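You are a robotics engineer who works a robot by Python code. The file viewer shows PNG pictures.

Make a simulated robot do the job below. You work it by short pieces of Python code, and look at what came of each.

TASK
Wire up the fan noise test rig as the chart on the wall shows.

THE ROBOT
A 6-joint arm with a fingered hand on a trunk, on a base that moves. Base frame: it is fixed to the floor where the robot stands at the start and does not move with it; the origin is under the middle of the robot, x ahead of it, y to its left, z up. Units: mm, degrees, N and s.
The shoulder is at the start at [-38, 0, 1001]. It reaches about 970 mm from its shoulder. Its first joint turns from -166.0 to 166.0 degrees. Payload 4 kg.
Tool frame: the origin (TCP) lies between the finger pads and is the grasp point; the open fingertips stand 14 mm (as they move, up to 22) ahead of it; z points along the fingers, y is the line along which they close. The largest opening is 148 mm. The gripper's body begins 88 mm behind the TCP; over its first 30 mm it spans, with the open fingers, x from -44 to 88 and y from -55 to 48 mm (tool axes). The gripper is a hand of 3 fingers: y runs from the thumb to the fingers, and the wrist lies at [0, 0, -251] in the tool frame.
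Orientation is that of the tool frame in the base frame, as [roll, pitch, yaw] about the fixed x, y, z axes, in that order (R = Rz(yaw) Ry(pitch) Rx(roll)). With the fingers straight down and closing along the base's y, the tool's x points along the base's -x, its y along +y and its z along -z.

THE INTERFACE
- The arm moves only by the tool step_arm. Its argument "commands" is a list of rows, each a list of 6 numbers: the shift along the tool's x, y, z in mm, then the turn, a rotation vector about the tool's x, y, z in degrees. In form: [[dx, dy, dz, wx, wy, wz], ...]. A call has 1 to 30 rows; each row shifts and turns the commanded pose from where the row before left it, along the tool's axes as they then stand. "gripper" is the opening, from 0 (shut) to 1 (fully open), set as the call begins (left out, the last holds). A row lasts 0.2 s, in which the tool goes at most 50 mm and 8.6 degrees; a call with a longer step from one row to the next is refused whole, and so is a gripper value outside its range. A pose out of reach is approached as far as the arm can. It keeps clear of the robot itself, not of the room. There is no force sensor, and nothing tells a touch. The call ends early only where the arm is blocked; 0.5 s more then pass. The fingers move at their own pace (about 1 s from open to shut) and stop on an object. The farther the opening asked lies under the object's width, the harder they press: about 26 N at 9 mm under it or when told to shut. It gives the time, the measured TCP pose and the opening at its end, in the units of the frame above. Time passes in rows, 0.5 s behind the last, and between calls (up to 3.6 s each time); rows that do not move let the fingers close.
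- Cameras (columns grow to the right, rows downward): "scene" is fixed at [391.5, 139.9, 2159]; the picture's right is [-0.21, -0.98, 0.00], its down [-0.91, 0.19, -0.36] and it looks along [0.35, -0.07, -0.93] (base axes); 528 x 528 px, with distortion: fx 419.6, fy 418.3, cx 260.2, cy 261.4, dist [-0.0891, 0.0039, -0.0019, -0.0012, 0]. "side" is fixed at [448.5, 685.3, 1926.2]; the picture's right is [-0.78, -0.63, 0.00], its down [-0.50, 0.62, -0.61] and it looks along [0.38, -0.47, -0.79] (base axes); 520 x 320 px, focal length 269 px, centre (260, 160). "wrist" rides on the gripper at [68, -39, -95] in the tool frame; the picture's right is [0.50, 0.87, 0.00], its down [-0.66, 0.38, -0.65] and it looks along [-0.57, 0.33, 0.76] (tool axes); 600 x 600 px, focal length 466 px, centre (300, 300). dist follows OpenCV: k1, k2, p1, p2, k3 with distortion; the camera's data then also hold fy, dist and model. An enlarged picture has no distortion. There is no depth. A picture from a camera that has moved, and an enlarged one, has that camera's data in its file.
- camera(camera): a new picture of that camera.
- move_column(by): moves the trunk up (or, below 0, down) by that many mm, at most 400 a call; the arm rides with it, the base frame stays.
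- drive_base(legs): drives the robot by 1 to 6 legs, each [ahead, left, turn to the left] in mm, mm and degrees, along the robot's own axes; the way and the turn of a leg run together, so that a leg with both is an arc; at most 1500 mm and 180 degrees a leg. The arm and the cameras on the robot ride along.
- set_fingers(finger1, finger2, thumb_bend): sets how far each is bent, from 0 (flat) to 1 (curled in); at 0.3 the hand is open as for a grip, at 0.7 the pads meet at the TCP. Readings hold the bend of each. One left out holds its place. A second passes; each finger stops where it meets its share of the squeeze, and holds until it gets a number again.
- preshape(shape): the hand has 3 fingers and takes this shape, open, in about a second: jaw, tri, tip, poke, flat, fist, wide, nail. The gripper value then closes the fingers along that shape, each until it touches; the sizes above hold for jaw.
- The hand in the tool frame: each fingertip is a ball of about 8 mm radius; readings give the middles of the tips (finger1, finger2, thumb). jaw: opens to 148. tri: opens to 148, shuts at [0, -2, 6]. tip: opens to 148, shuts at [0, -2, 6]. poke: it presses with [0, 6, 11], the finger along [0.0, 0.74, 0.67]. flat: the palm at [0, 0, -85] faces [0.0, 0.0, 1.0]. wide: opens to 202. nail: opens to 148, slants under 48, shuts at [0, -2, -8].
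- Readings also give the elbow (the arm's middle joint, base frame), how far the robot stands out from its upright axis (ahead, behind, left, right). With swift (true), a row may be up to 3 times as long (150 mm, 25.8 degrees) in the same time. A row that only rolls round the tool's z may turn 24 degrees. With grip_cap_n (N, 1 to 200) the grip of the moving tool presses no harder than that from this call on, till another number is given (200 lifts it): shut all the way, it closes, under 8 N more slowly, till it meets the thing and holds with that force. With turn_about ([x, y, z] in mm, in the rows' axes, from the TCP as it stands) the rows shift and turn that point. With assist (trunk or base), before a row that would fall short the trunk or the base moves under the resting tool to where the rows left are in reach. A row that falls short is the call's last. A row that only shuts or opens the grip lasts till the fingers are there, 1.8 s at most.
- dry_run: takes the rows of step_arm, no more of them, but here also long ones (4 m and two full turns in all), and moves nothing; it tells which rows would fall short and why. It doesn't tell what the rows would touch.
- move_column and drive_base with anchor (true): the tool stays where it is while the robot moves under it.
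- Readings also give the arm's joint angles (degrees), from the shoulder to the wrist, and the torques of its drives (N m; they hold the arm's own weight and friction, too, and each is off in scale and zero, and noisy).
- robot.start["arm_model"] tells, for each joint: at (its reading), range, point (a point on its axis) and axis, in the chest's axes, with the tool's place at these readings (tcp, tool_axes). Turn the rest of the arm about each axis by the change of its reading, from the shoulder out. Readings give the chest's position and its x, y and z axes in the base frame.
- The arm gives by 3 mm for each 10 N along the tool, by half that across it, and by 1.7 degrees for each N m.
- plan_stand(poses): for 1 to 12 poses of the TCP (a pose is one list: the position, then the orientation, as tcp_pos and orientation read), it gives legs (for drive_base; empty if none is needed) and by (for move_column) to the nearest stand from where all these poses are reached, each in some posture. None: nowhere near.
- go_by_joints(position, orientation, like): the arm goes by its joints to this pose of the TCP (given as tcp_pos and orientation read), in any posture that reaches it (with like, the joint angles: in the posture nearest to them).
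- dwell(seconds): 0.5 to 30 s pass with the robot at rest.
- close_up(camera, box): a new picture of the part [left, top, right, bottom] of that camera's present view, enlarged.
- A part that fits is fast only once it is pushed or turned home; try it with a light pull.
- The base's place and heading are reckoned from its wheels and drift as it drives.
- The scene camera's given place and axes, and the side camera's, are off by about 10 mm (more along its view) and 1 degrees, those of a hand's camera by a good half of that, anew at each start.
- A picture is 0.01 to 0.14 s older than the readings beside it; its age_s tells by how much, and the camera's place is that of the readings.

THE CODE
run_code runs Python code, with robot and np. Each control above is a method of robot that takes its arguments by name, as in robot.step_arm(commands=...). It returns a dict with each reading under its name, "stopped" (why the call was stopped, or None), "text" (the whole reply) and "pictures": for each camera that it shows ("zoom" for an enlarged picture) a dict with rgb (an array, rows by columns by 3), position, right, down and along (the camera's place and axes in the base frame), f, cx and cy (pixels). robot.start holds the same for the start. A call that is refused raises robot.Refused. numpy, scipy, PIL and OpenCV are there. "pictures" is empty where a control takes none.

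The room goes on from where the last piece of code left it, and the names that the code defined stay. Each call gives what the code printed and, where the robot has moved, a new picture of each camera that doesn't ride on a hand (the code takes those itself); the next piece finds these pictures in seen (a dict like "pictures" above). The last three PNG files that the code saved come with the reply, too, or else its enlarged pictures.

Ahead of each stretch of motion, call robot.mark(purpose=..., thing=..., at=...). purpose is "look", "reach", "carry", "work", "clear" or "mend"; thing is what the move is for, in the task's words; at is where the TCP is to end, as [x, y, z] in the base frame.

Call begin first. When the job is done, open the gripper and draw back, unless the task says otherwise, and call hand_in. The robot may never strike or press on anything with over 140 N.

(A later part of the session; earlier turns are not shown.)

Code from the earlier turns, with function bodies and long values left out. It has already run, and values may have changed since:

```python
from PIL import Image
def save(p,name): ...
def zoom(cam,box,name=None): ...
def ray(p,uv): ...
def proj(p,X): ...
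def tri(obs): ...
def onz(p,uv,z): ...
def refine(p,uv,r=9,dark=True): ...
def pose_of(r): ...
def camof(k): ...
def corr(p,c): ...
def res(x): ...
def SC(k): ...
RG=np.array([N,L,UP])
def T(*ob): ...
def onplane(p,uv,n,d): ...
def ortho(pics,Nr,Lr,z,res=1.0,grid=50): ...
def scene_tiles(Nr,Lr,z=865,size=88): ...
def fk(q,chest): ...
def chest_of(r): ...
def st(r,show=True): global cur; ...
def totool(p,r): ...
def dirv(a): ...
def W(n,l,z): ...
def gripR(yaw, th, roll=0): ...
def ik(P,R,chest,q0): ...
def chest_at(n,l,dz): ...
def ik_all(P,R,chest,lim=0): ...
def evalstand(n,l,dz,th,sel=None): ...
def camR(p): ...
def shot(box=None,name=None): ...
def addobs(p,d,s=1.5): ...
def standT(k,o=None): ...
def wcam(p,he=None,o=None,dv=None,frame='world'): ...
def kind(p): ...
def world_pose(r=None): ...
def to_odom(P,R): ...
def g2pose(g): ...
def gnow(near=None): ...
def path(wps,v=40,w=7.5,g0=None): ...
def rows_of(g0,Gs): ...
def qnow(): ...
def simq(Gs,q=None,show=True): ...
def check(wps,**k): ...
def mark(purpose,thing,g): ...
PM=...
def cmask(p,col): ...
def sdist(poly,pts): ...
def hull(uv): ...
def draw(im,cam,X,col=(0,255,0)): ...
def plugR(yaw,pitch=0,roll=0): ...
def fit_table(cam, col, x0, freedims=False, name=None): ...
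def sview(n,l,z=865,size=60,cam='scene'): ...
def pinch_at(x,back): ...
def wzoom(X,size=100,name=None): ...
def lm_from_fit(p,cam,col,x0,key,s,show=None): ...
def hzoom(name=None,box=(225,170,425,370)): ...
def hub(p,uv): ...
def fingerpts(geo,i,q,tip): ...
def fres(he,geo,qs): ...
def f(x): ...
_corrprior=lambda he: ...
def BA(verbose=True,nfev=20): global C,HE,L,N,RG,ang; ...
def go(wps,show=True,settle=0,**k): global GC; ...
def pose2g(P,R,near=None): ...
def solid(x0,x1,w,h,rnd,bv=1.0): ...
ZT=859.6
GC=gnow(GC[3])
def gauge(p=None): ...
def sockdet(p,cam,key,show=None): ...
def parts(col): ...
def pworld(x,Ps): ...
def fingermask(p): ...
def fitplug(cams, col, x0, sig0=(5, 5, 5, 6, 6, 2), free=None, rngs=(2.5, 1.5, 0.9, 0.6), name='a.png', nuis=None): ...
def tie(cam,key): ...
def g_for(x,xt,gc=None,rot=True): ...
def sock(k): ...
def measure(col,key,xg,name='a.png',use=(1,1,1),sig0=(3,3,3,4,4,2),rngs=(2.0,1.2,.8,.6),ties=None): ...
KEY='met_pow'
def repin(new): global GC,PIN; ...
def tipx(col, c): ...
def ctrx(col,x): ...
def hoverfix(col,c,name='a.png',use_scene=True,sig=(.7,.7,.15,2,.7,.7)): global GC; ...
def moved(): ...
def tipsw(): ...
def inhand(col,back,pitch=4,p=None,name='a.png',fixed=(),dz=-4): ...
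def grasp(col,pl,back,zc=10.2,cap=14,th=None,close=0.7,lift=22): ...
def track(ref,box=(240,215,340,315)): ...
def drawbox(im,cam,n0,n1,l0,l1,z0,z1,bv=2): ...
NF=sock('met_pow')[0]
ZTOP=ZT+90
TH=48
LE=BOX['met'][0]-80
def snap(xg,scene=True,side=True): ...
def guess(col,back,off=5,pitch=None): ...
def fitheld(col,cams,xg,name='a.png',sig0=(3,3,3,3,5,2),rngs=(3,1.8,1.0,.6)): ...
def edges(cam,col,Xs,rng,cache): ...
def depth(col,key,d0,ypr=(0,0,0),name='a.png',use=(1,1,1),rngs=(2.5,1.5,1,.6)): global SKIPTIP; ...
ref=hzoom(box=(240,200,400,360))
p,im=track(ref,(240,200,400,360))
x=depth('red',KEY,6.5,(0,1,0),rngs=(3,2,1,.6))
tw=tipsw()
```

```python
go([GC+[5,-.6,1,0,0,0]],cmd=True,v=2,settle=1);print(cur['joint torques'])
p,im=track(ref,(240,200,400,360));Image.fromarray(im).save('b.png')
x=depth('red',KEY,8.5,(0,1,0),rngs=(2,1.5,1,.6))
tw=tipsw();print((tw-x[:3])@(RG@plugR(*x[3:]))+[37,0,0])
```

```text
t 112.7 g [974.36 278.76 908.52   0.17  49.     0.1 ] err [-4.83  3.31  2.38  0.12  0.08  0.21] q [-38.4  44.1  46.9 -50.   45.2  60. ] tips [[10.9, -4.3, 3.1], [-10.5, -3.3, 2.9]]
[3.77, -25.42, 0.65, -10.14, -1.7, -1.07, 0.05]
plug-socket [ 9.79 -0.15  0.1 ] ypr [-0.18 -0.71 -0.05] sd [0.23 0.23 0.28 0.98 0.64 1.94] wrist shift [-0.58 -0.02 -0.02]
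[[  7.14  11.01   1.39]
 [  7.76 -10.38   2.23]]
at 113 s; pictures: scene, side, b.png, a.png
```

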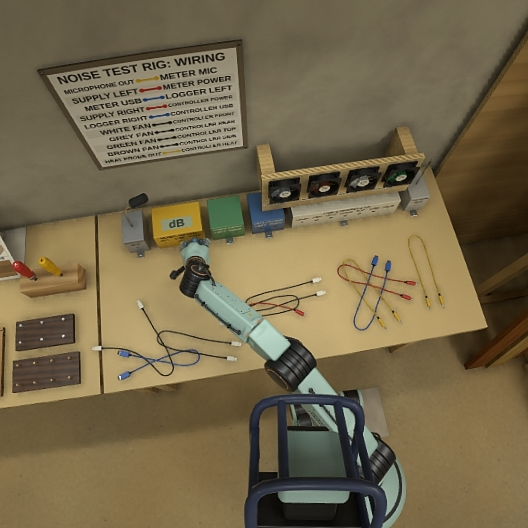

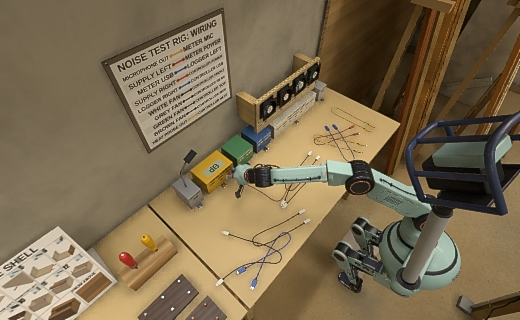

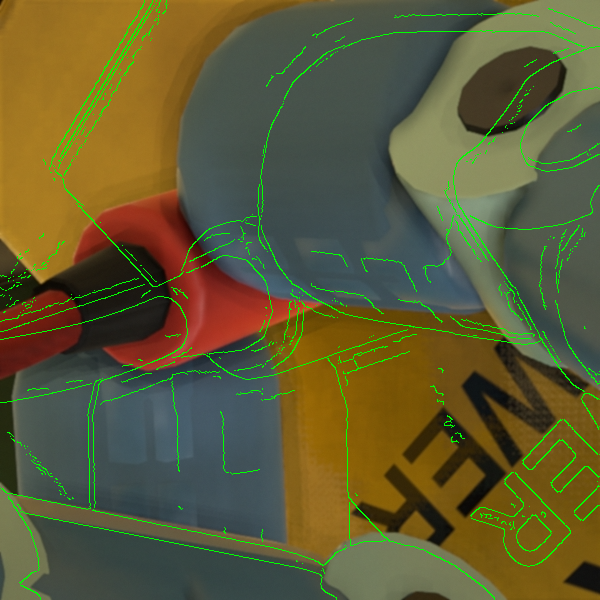

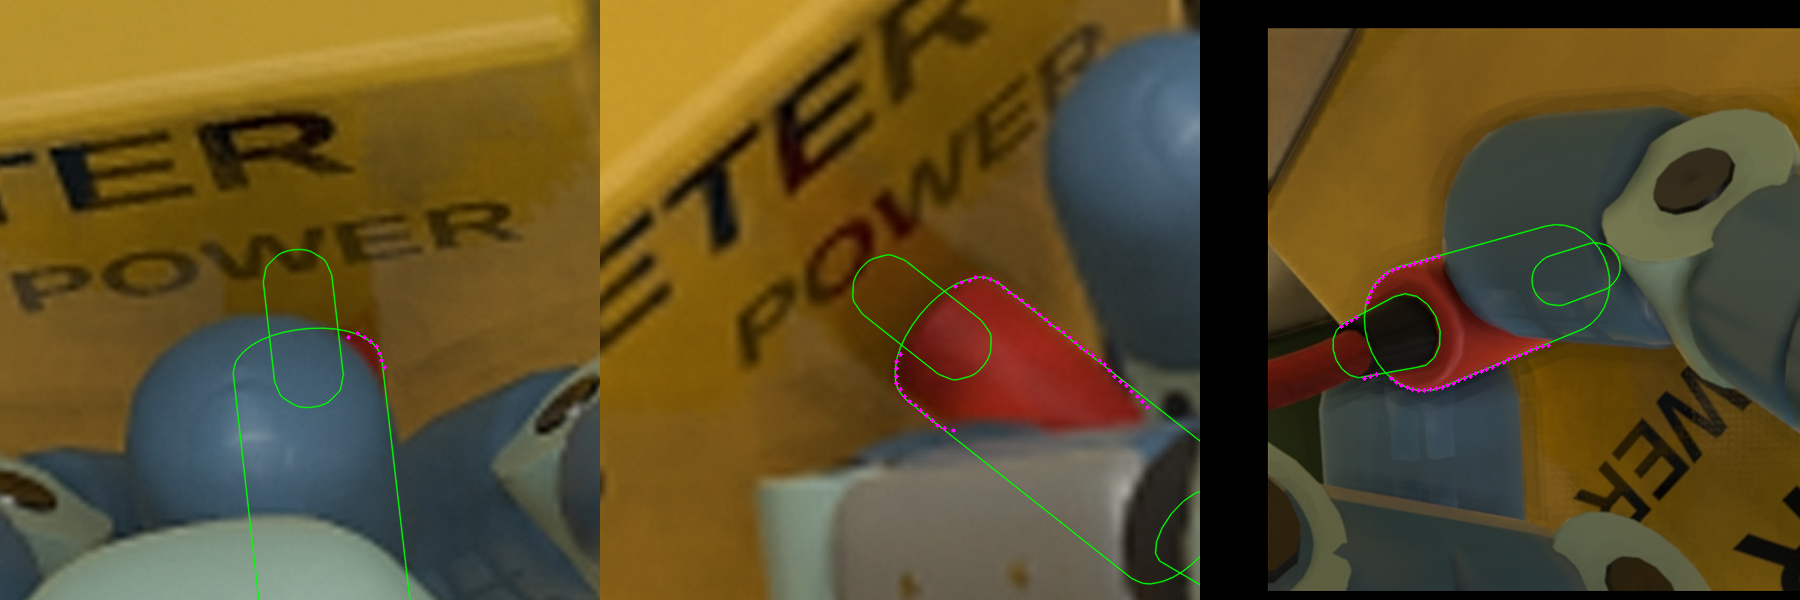

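```python
go([GC+[-18,3,-4.3,0,0,0]],cmd=True,v=6,settle=1);print(cur['joint torques'])
x=depth('red',KEY,9,(0,1,0),rngs=(2,1.5,1,.6))
```

```text
t 114.2 g [964.7  277.72 903.44   0.07  49.1    0.  ] err [ 3.51 -0.72  1.6   0.02  0.18  0.11] q [-39.1  42.   52.  -53.4  43.9  64.4] tips [[12.7, 2.9, 4.9], [-11.4, 3.5, 6.5]]
[-5.15, -23.74, 0.57, -5.9, 0.47, 0.13, 0.08]
plug-socket [ 9.29 -0.16  0.3 ] ypr [ 0.29  3.1  -0.01] sd [0.16 0.16 0.2  0.54 0.53 1.91] wrist shift [-0.2   0.12 -0.31]
at 114 s; pictures: scene, side, a.png
```

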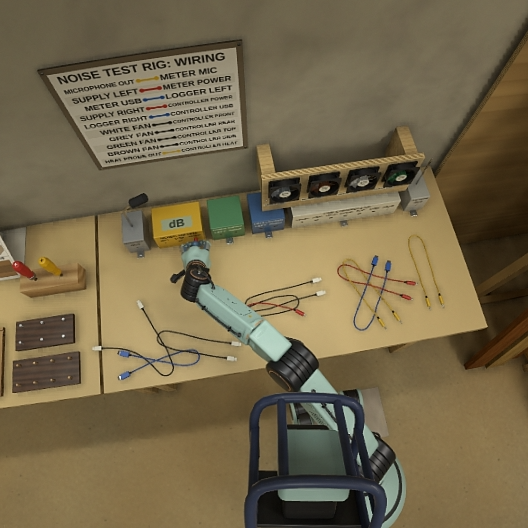

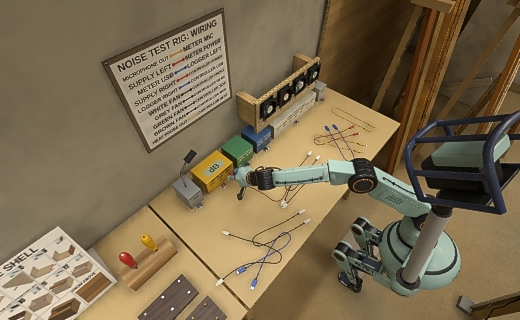

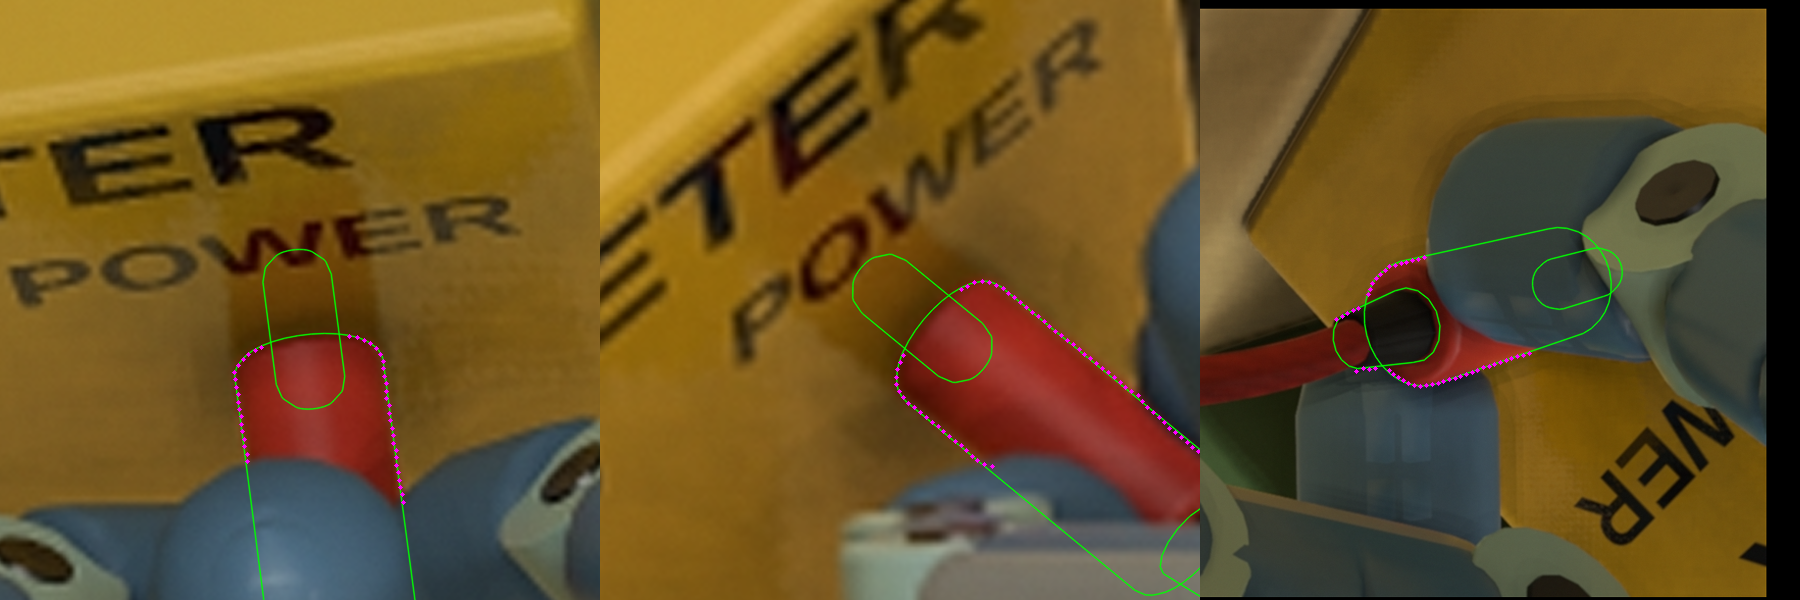

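```python
def table_map(Nr=(500,1030),Lr=(-640,680),res=1.0,name='a.png'):
    t=scene_tiles(Nr,Lr);Image.fromarray(ortho(t,Nr,Lr,ZT+5,res)).save(name);return t
t=table_map((540,800),(-160,200),.45,'b.png')
xs,im=fit_table(sview(650,-30,866,50),'red',(650,-30,-110),False,'c.png');print(xs)
```

```text
[ 650.  -30. -110.]
at 114 s; pictures: b.png, c.png
```

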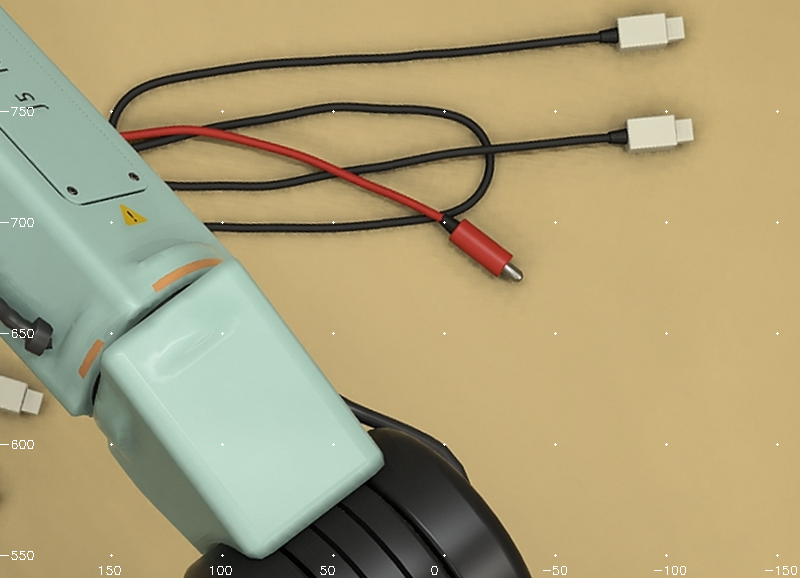

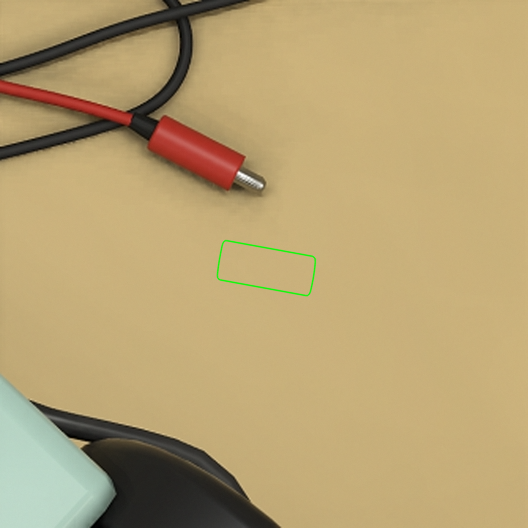

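```python
pl,im=fit_table(sview(688,-16,866,40),'red',(688,-16,-129),False,'c.png');print(pl)
def iks(g):
    return [np.round(q).astype(int).tolist() for q in ik_all(*to_odom(*g2pose(np.r_[g,np.zeros(6-len(g))])),chest_of(cur))]
def hoverg(pl,th=None,h=28): return np.array([*pinch_at(pl,16),ZT+h,pl[2],th or TH,0])
for th in (48,44,40): print(iks(hoverg(pl,th)),iks((*pinch_at(pl,6),ZT+10,pl[2],th)))
wp=[GC+[-22,0,22,0,0,0],(850,200,985,-35,TH),(735,45,960,-110,TH),hoverg(pl)]
check(wp,g0=GC)
```

```text
[ 688.66  -15.81 -127.71]
[[-26, 37, 61, -26, 114, 154], [-26, 37, 61, 154, -115, -26]] [[-26, 36, 65, -26, 111, 156], [-26, 36, 65, 154, -111, -24]]
[[-26, 34, 63, -24, 111, 155], [-26, 34, 63, 156, -111, -25]] [[-25, 34, 68, -24, 107, 156], [-25, 34, 68, 156, -107, -24]]
[[-26, 32, 66, -23, 107, 155], [-26, 32, 66, 157, -107, -25]] [[-25, 31, 71, -23, 103, 156], [-25, 31, 71, 157, -103, -24]]
n 21 end q [-26.  37.  61. -26. 114. 154.] min [-48.  32.  40. -59.  44.  66.] max [-26.  42.  62. -26. 115. 154.] step [3. 5. 5. 4. 7. 7.] err 24.5
would fall short: row 14, 15, 16, 17 (row 14: joint 5 at its end (1 is at the shoulder); short by 3.0 mm and 2.0 degrees; another posture of the arm reaches the last pose; with assist the robot looks for a place from which the rows are in reach)
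fingertips at the last pose, as now bent (base frame): [[714.0, -47.0, 884.0], [696.0, -33.0, 885.0], [716.0, -26.0, 934.0]]
at 114 s; pictures: scene, side, c.png
```

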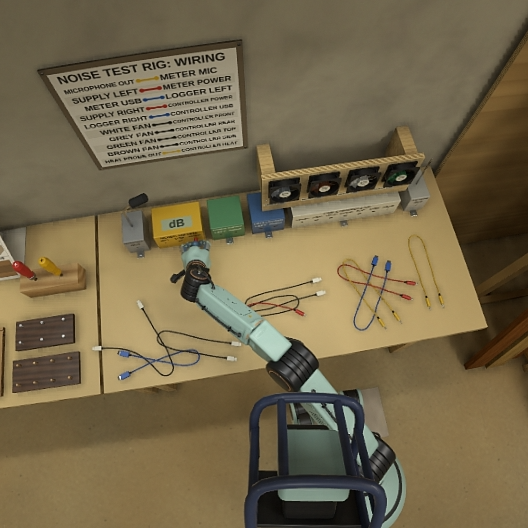

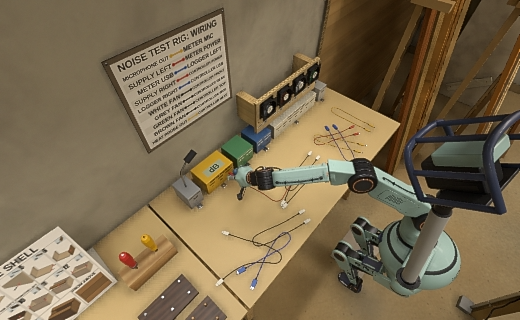

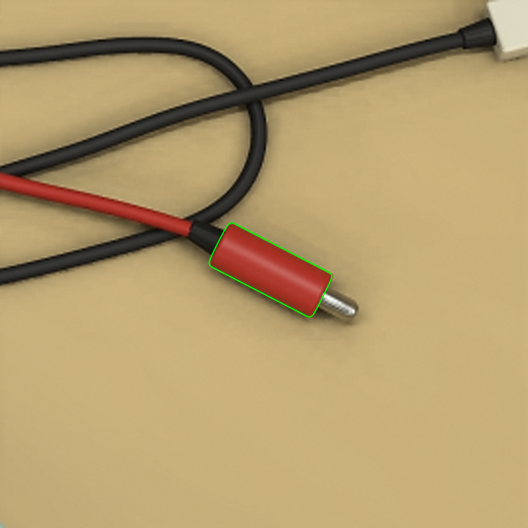

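```python
TH=44;OPEN=0.625
wp=[GC+[-18,0,24,0,-3,0],(850,200,965,-35,38),(735,45,935,-112,36),hoverg(pl)]
check(wp,g0=GC)
mark('clear','red cable plug in METER POWER',wp[0])
r=st(robot.set_fingers(finger1=OPEN,finger2=OPEN),False)
mark('reach','red cable, other plug',(*pinch_at(pl,6),ZT+10,pl[2],TH))
go(wp,cmd=True,settle=1)
save(sview(*sock('met_pow'),40,'side'),'b.png')
pl=hoverfix('red',pl)
```

```text
n 21 end q [-26.  34.  63. -24. 111. 155.] min [-45.  33.  45. -50.  47.  61.] max [-26.  40.  63. -24. 111. 155.] step [2. 4. 5. 3. 7. 6.] err 0.0
every row is in reach
fingertips at the last pose, as now bent (base frame): [[714.0, -46.0, 885.0], [695.0, -32.0, 885.0], [714.0, -28.0, 935.0]]
t 120.0 g [ 699.12   -0.62  886.76 -127.83   43.8     0.1 ] err [ 0.68  2.53 -0.84 -0.12 -0.2   0.1 ] q [-26.2  34.5  63.2 -24.4 110.5 154.9] tips [[19.7, 10.7, 5.0], [-20.7, 11.1, 6.2]]
plug [ 688.39  -15.61 -127.69] 5.981588986602333 [ 0.11 -0.01] shift [ 0.72 -0.15 -0.58] true-cmd [ 1.4   2.38 -1.42 -0.12 -0.2   0.1 ]
at 120 s; pictures: scene, side, b.png, a.png
```

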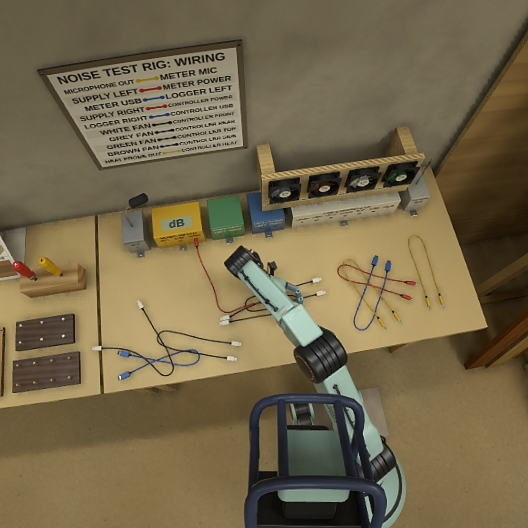

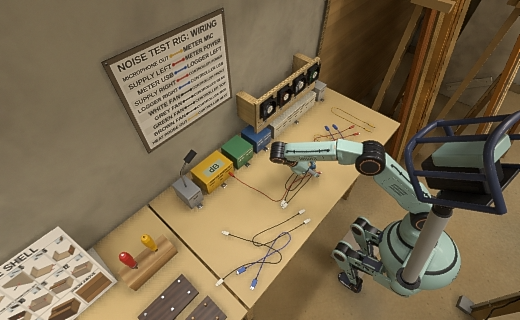

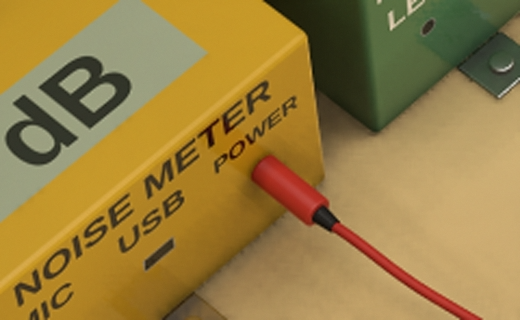

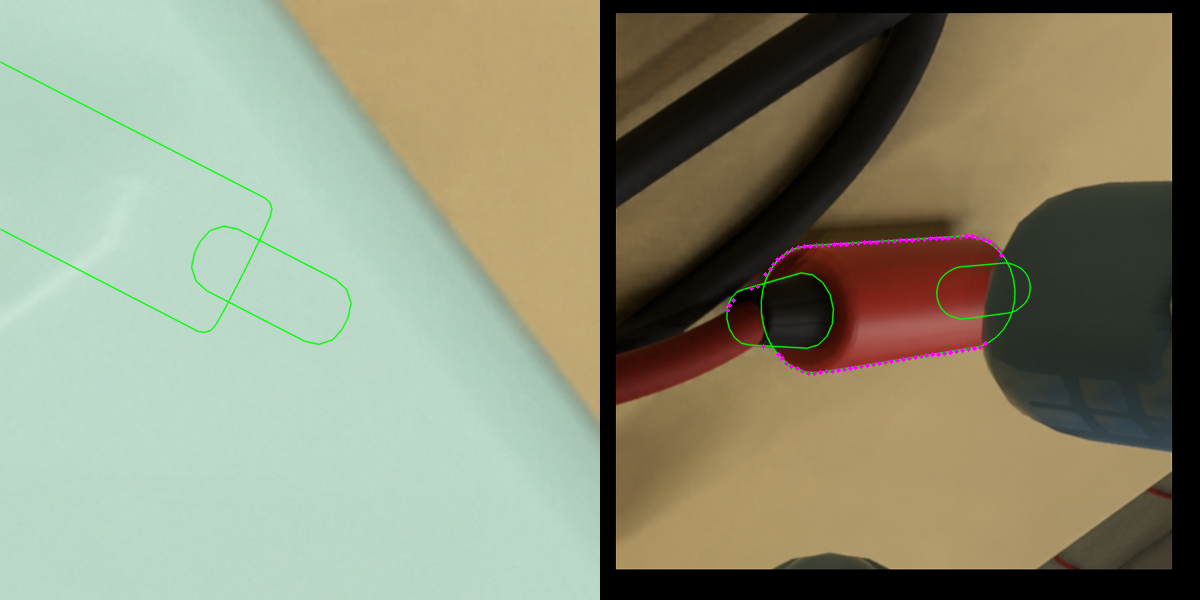

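```python
grasp('red',pl,7.0,zc=10.0,cap=10)
def ridge_g(Ledge,rho,th=None,n=None): return np.array([NF+3 if n is None else n,Ledge-np.sign(rho)*4,ZTOP+22,0,(th or TH)-1,rho])
gr=ridge_g(LE,20)
mark('carry','red cable, other plug',gr)
wp=[(GC[0],GC[1],ZT+30,GC[3],TH-2),(745,30,935,-100,37),(860,160,975,-35,40,5),(950,gr[1]-4,ZTOP+28,-3,TH-1,17),gr]
simq(path(wp,g0=GC)[1])
go(wp,cmd=True,v=32,w=6.5,settle=1)
xg=guess('red',6,4.4);cams=snap(xg-[8,0,0,0,0,0]);x=fitheld('red',cams,xg)
```

```text
t 121.0 g [ 690.66  -10.89  869.66 -127.83   43.8     0.1 ] err [-2.01 -0.82  0.06 -0.15 -0.2   0.1 ] q [-25.5  33.3  68.2 -24.2 106.8 155.9] tips [[19.7, 10.7, 5.0], [-20.7, 11.1, 6.2]]
closed [0.66, 0.65, 1.0] [[12.3, 8.7, 6.7], [-13.6, 7.7, 8.3]] [-1.47  0.21  1.16 -0.15 -0.2   0.1 ]
n 21 end q [-30.  36.  48. -18.  39.  44.] min [-41.  26.  48. -49.  38.  44.] max [-25.  36.  67. -18. 108. 155.] step [ 4.  4.  7. 13.  7. 14.] err 0.0
t 127.6 g [985.89 243.25 973.83   0.17  43.3   20.2 ] err [-1.53 -1.63  2.23  0.17  0.3   0.2 ] q [-30.3  35.1  49.8 -18.6  37.7  44.4] tips [[10.6, 5.8, 7.5], [-12.3, 4.7, 7.3]]
tip [1013.54  244.96  970.55] ypr [ 2.1   7.28 20.27] sd [0.15 0.09 0.26] shift [-0.64 -1.37  0.87] 
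 fingers in plug frame (from rear, left, up) [ 9.81 11.34  5.64] [  7.1  -11.42   5.3 ]
at 128 s; pictures: scene, side, a.png
```

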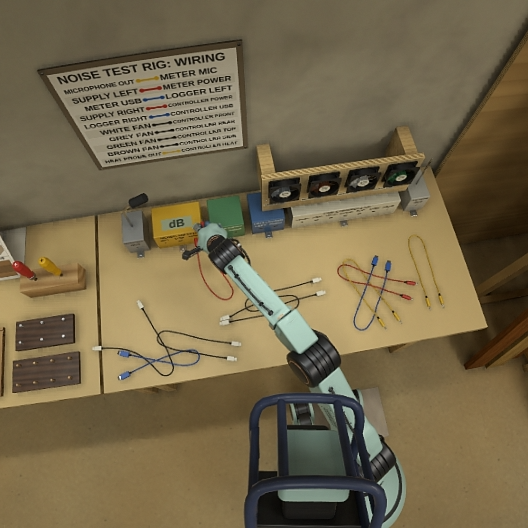

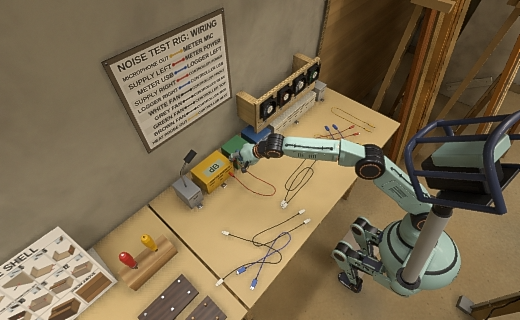

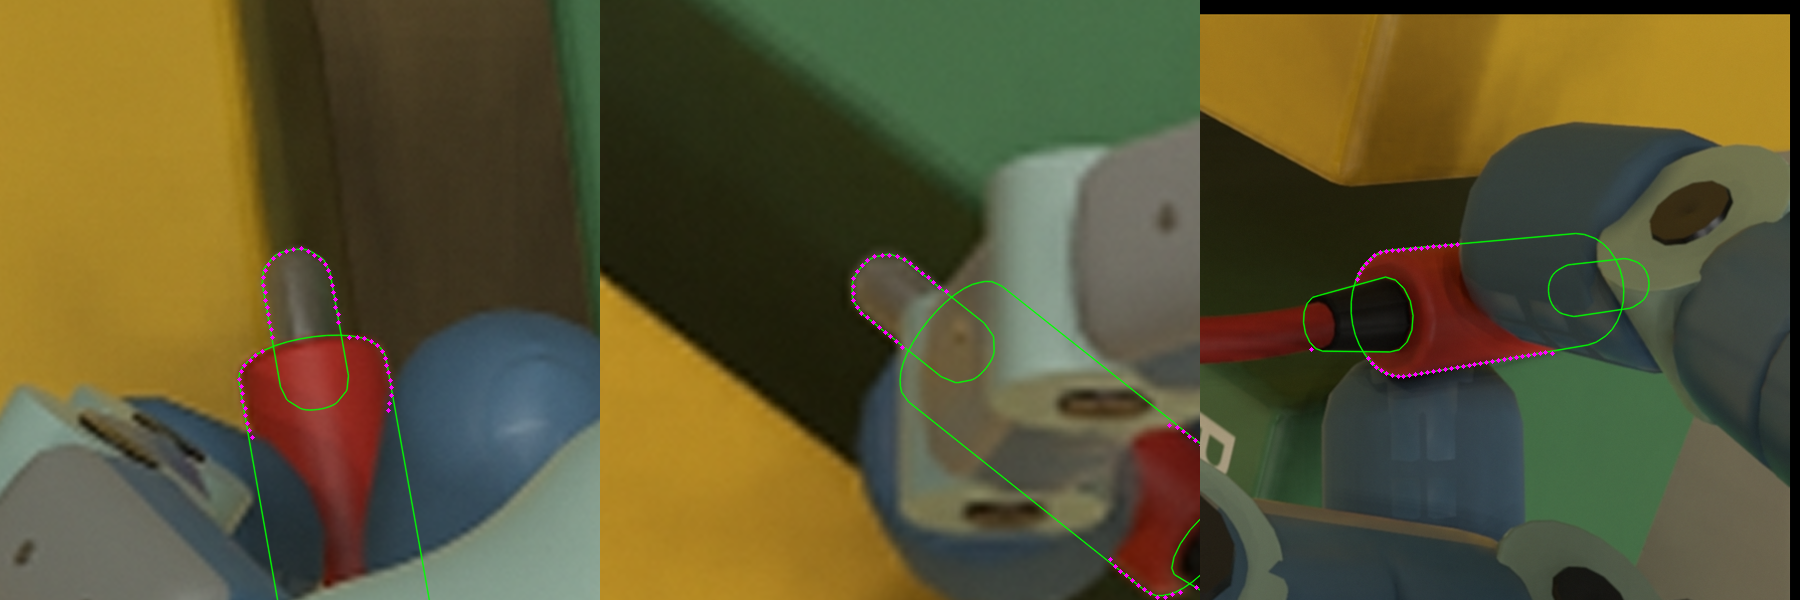

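```python
def seat(col,x,Ledge,rho,th=46,npin=7,press=6.5,back=None,close=0.74,lat=0.9,relax=3.5):
    m=PM[col];R=RG@plugR(*x[3:]);tw=tipsw().mean(0)
    d=m['b'][0]+m['t'][0]-8 if back is None else m['b'][0]+m['t'][0]-back
    sg=np.sign(rho);dn=np.array([0,np.sin(np.radians(rho)),-np.cos(np.radians(rho))]);h=m['b'][2]/2
    pit=x[4]+th-GC[4];Rt=RG@plugR(0,pit,x[5]+rho-GC[5])
    Q=np.array([NF+npin,Ledge-sg*lat,ZTOP+h*0.94])-dn*max(0,7*np.sin(np.radians(pit)))-dn*max(0,-20*np.sin(np.radians(pit)))
    xt=np.r_[Q+Rt[:,0]*d,0,pit,x[5]+rho-GC[5]];g1=g_for(x,xt);print('seat at',g1)
    go([g1,g1+np.r_[dn*press,0,0,0]],cmd=True,v=3.5,w=3,grip_cap_n=200)
    go([GC-np.r_[dn*relax,0,0,0]],cmd=True,show=False)
    r=st(robot.set_fingers(finger1=close,finger2=close),False);print(r['bend'],r['fingertips'][:2])
    return xt
mark('work','red cable plug, seated deeper in the pinch',GC)
xt=seat('red',x,LE,20,press=7.5)
xg=np.r_[NF+7+29,LE-.9,ZTOP+5.6,0,0,20];cams=snap(xg-[8,0,0,0,0,0]);x=fitheld('red',cams,xg)
```

```text
seat at [993.93 248.43 961.24  -1.    46.19  20.08]
t 129.7 g [992.25 250.   957.73  -1.13  46.5   20.3 ] err [-1.68 -0.99  3.53 -0.13  0.31  0.22] q [-31.5  36.1  52.4 -27.6  33.1  54.1] tips [[11.9, 4.9, 8.8], [-11.9, 4.8, 9.0]]
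[0.68, 0.67, 1.0] [[11.0, 4.1, 6.1], [-12.2, 3.6, 8.3]]
tip [1019.47  249.37  958.93] ypr [ 4.5   2.75 19.54] sd [0.16 0.09 0.24] shift [-0.75 -1.24 -0.1 ] 
 fingers in plug frame (from rear, left, up) [ 8.41 12.22 -0.94] [  7.08 -10.96  -3.03]
at 131 s; pictures: scene, side, a.png
```

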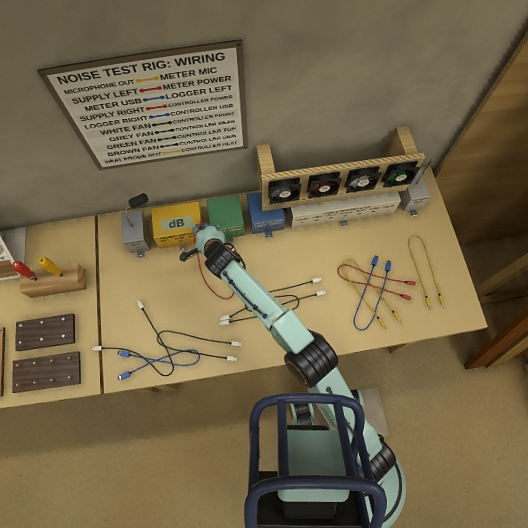

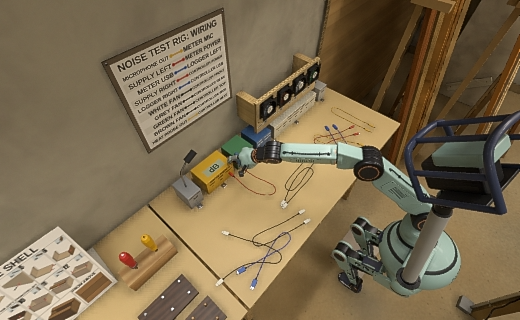

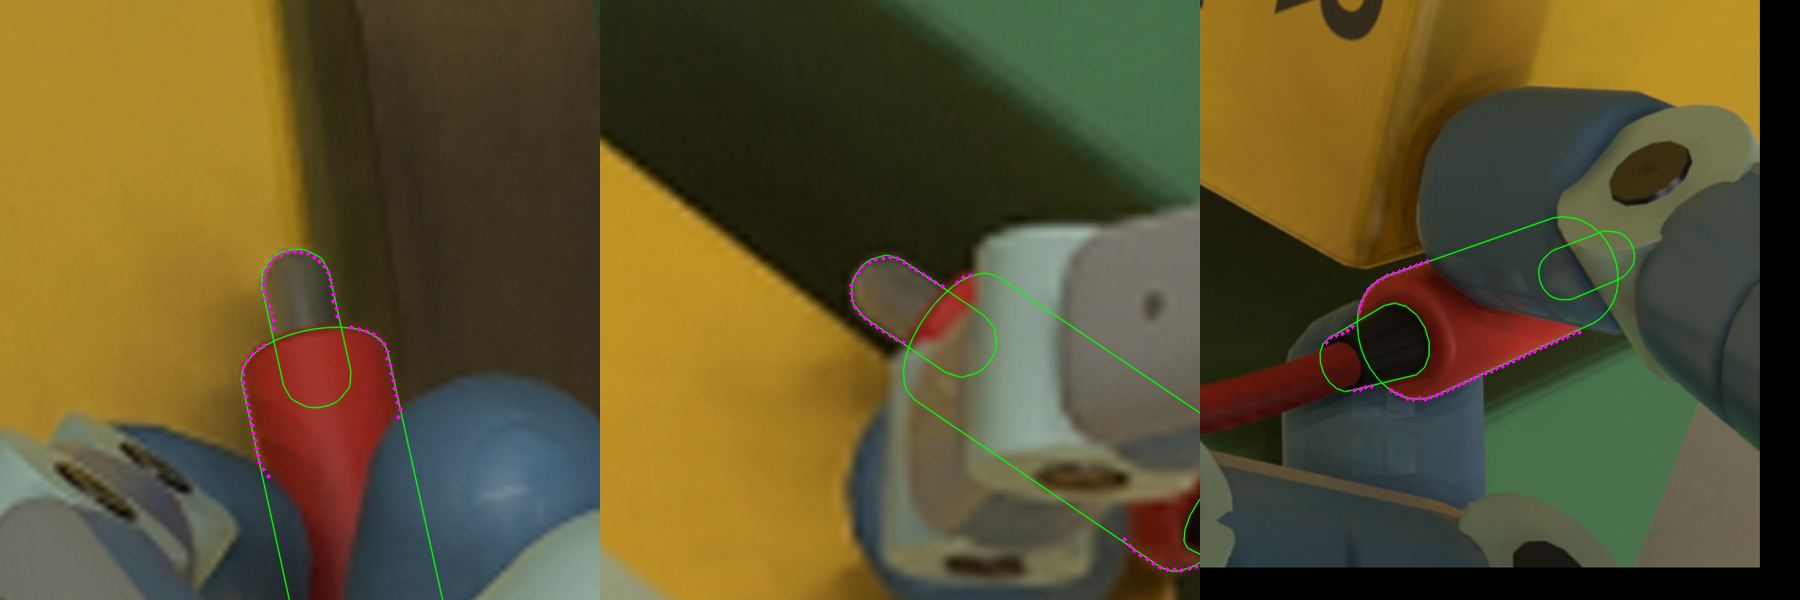

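```python
import inspect
names=[k for k,v in globals().items() if callable(v) and getattr(v,'__module__',None) in (None,'__main__','builtins') or (hasattr(v,'__code__') and v.__globals__ is globals())]
KEY='sup_l'
xt=np.r_[sock(KEY)-[22,0,0],0,0,x[5]-GC[5]];g2=g_for(x,xt);print(g2,sock(KEY))
wps=[GC+[-6,-2,10,0,0,0],(948,218,958,-3,45,12),g2]
check(wps,g0=GC)
mark('carry','red cable plug to SUPPLY LEFT',g2)
go(wps,cmd=True,v=25,w=5,settle=1)
x=measure('red',KEY,xt)
```

```text
[936.92 196.01 898.62  -6.11  45.51  -0.17] [984.4  193.8  899.66]
n 6 end q [-35.  32.  69. -55.  42.  72.] min [-35.  28.  54. -55.  34.  54.] max [-32.  34.  69. -27.  42.  72.] step [1. 5. 8. 8. 3. 5.] err 0.0
every row is in reach
fingertips at the last pose, as now bent (base frame): [[950.0, 153.0, 898.0], [947.0, 130.0, 897.0], [932.0, 145.0, 948.0]]
t 133.2 g [934.87 194.86 899.44  -6.23  45.5    0.  ] err [-2.05 -1.14  0.83 -0.12 -0.01  0.17] q [-35.4  31.4  69.6 -55.2  42.5  72. ] tips [[11.0, 4.1, 6.1], [-12.2, 3.6, 8.3]]
scene tie [0.25 0.23] 11.5
side tie [0.23 0.29] 11.7
plug-socket [-21.64  -1.    -2.04] ypr [-2.41 -0.89 -0.72] sd [0.14 0.11 0.2  0.5  0.38 1.92] wrist shift [ 0.14  0.14 -0.03]
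at 133 s; pictures: scene, side, a.png
```

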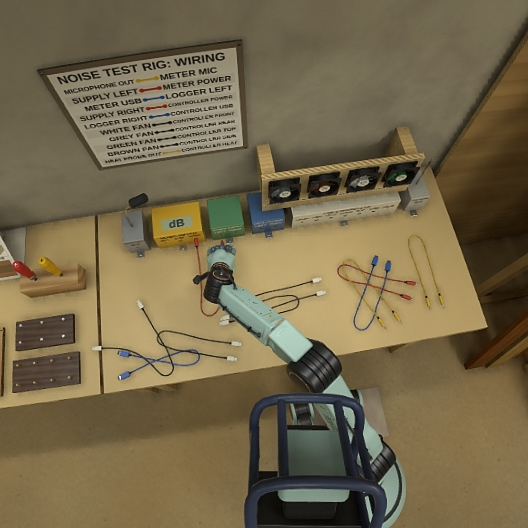

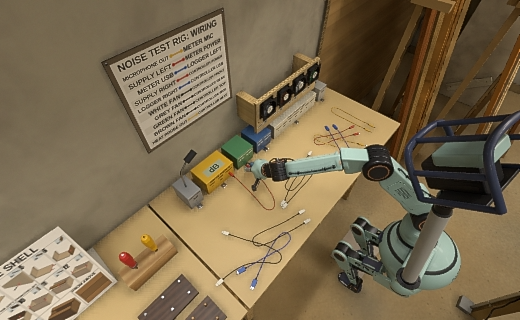

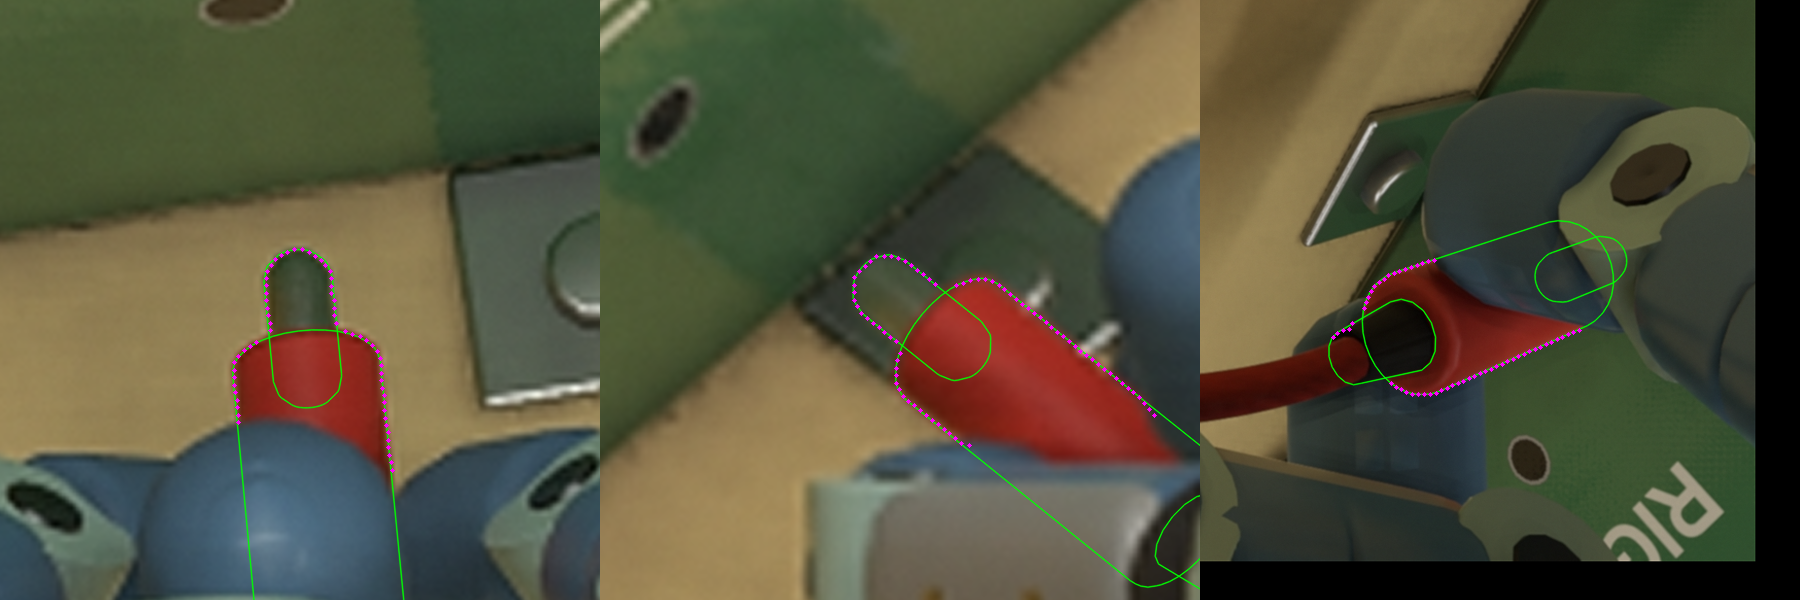

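```python
xt=np.r_[sock(KEY)-[4,0,0],0,0,x[5]];g3=g_for(x,xt)
mark('carry','red cable plug to SUPPLY LEFT',g3)
go([g_for(x,xt-[9,0,0,0,0,0]),g3],cmd=True,v=12,settle=1)
x=measure('red',KEY,xt,ties=True)
```

```text
t 134.0 g [953.72 195.06 900.21  -3.93  46.5   -0.2 ] err [-0.72 -0.86 -0.04 -0.24  0.1  -0.09] q [-34.   32.7  67.1 -53.9  40.2  67.9] tips [[11.0, 4.1, 6.1], [-12.2, 3.6, 8.3]]
plug-socket [-3.99 -0.41  0.24] ypr [-0.64  0.04 -0.7 ] sd [0.16 0.12 0.22 0.56 0.38 1.92] wrist shift [-0.8  -0.62  0.85]
at 134 s; pictures: scene, side, a.png
```

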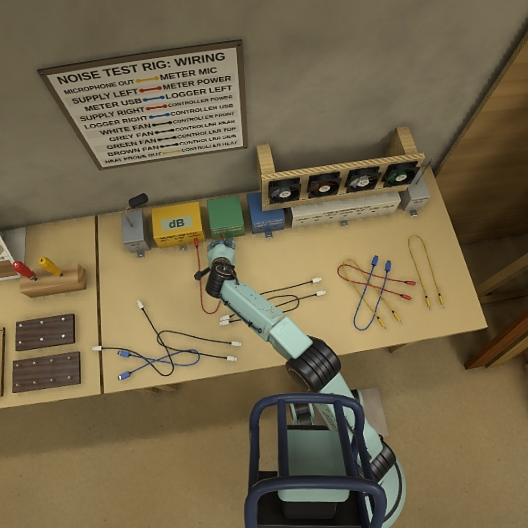

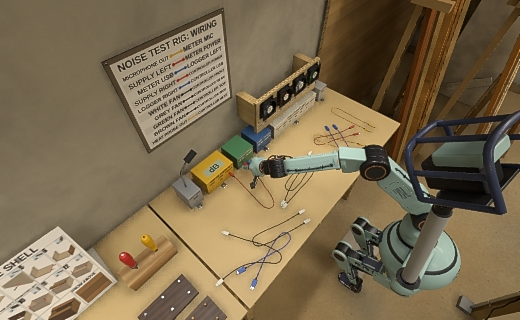

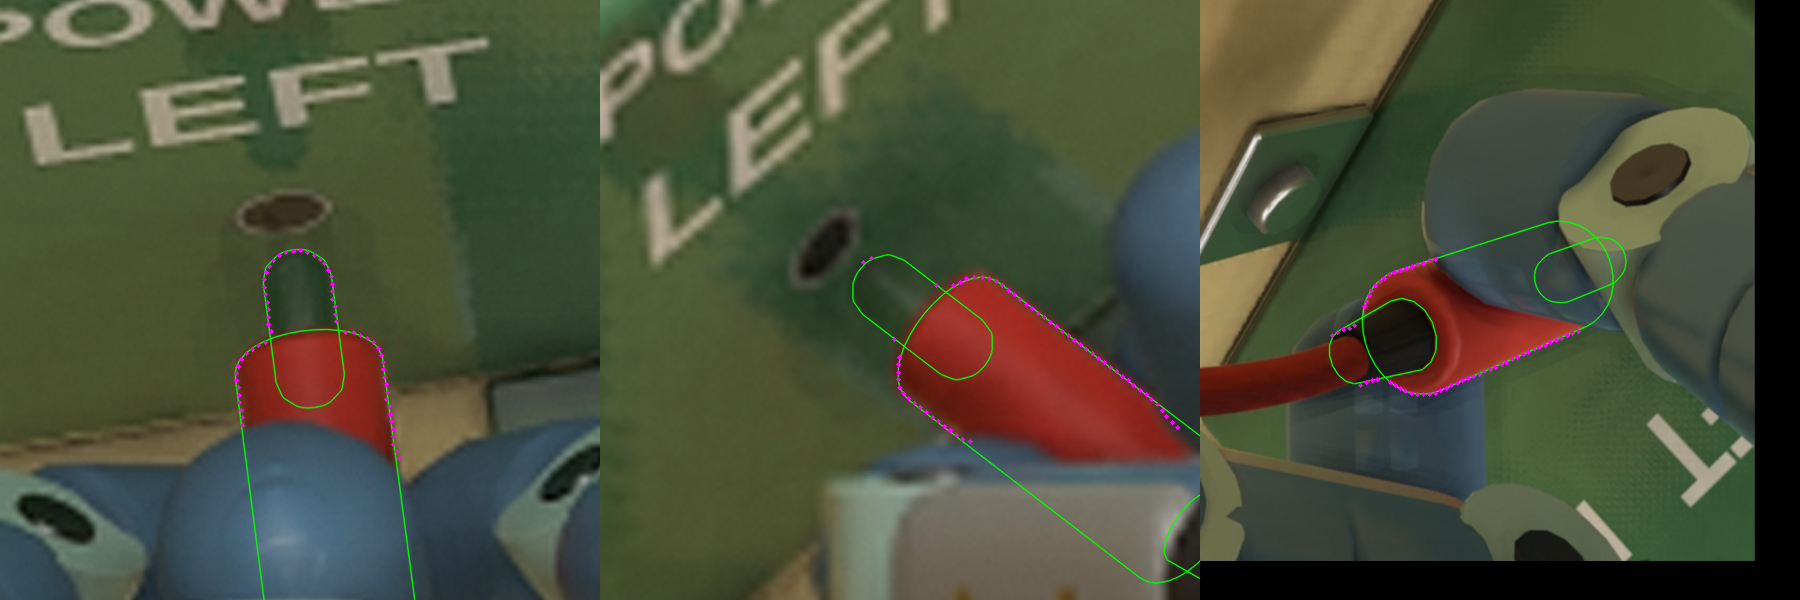

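```python
G0=g_for(x,np.r_[sock(KEY),x[3:]],rot=False)
def pushg(d,e,kl=-.19,kz=.22): return G0+[d+e,kl*e,kz*e,0,0,0]
mark('work','red cable plug into SUPPLY LEFT',pushg(9,16))
go([pushg(-1,0),pushg(1.5,0),pushg(6,8)],cmd=True,v=3,settle=1)
xd=depth('red',KEY,6)
print(tipsw()-sock(KEY))
```

```text
t 135.9 g [968.6  194.1  904.13  -3.63  46.6   -0.1 ] err [-3.83 -0.71  2.36  0.06  0.2   0.01] q [-33.1  34.9  62.4 -50.8  41.   63.8] tips [[10.3, -0.1, 6.0], [-11.5, -0.4, 7.3]]
plug-socket [ 4.75 -0.04  0.37] ypr [-0.13 -2.85  0.21] sd [0.22 0.24 0.27 0.98 0.49 1.89] wrist shift [-0.84 -0.1  -0.09]
[[-20.36  10.9   -1.07]
 [-21.   -10.91  -2.14]]
at 136 s; pictures: scene, side, a.png
```

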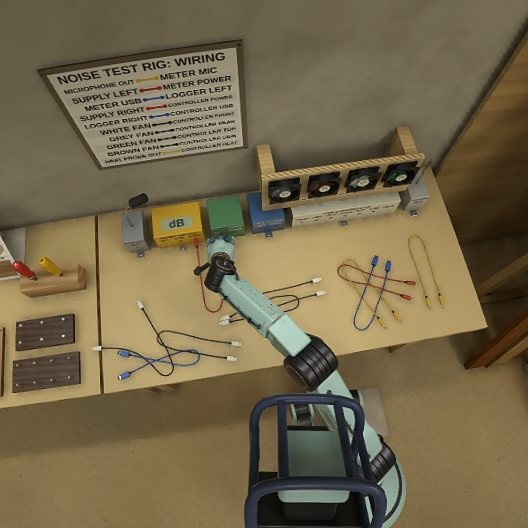

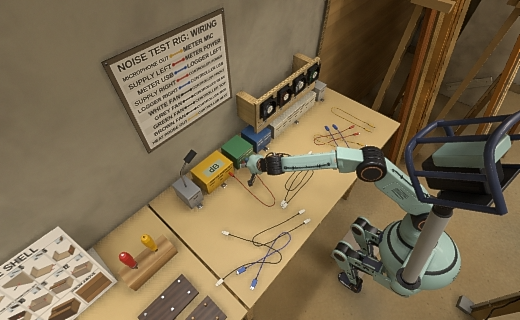

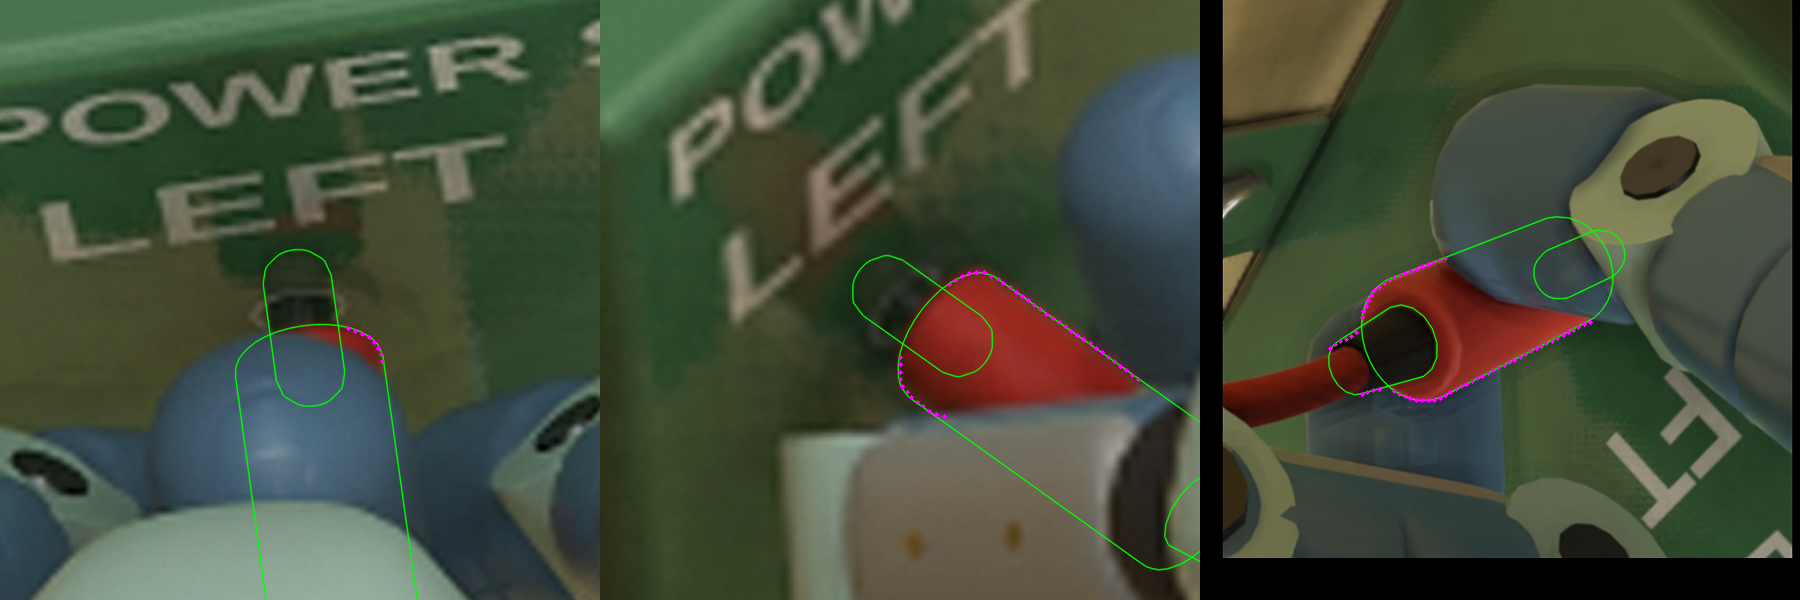

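```python
go([pushg(9.1,16,kz=.16)],cmd=True,v=3,settle=1)
xd=depth('red',KEY,8.5)
print(tipsw()-sock(KEY))
```

```text
t 137.4 g [978.52 194.11 903.66  -3.73  46.2   -0.2 ] err [-5.01  0.83  1.09 -0.04 -0.2  -0.09] q [-32.4  36.6  59.  -48.8  41.6  61.1] tips [[9.5, -2.3, 5.7], [-9.9, -1.1, 5.5]]
plug-socket [5.29 0.28 0.17] ypr [ 1.58 -5.81 -0.02] sd [0.4  0.25 0.31 0.89 0.34 1.91] wrist shift [-0.35 -0.65 -0.6 ]
[[-12.25  10.22  -2.9 ]
 [-12.83  -9.18  -1.82]]
at 137 s; pictures: scene, side, a.png
```

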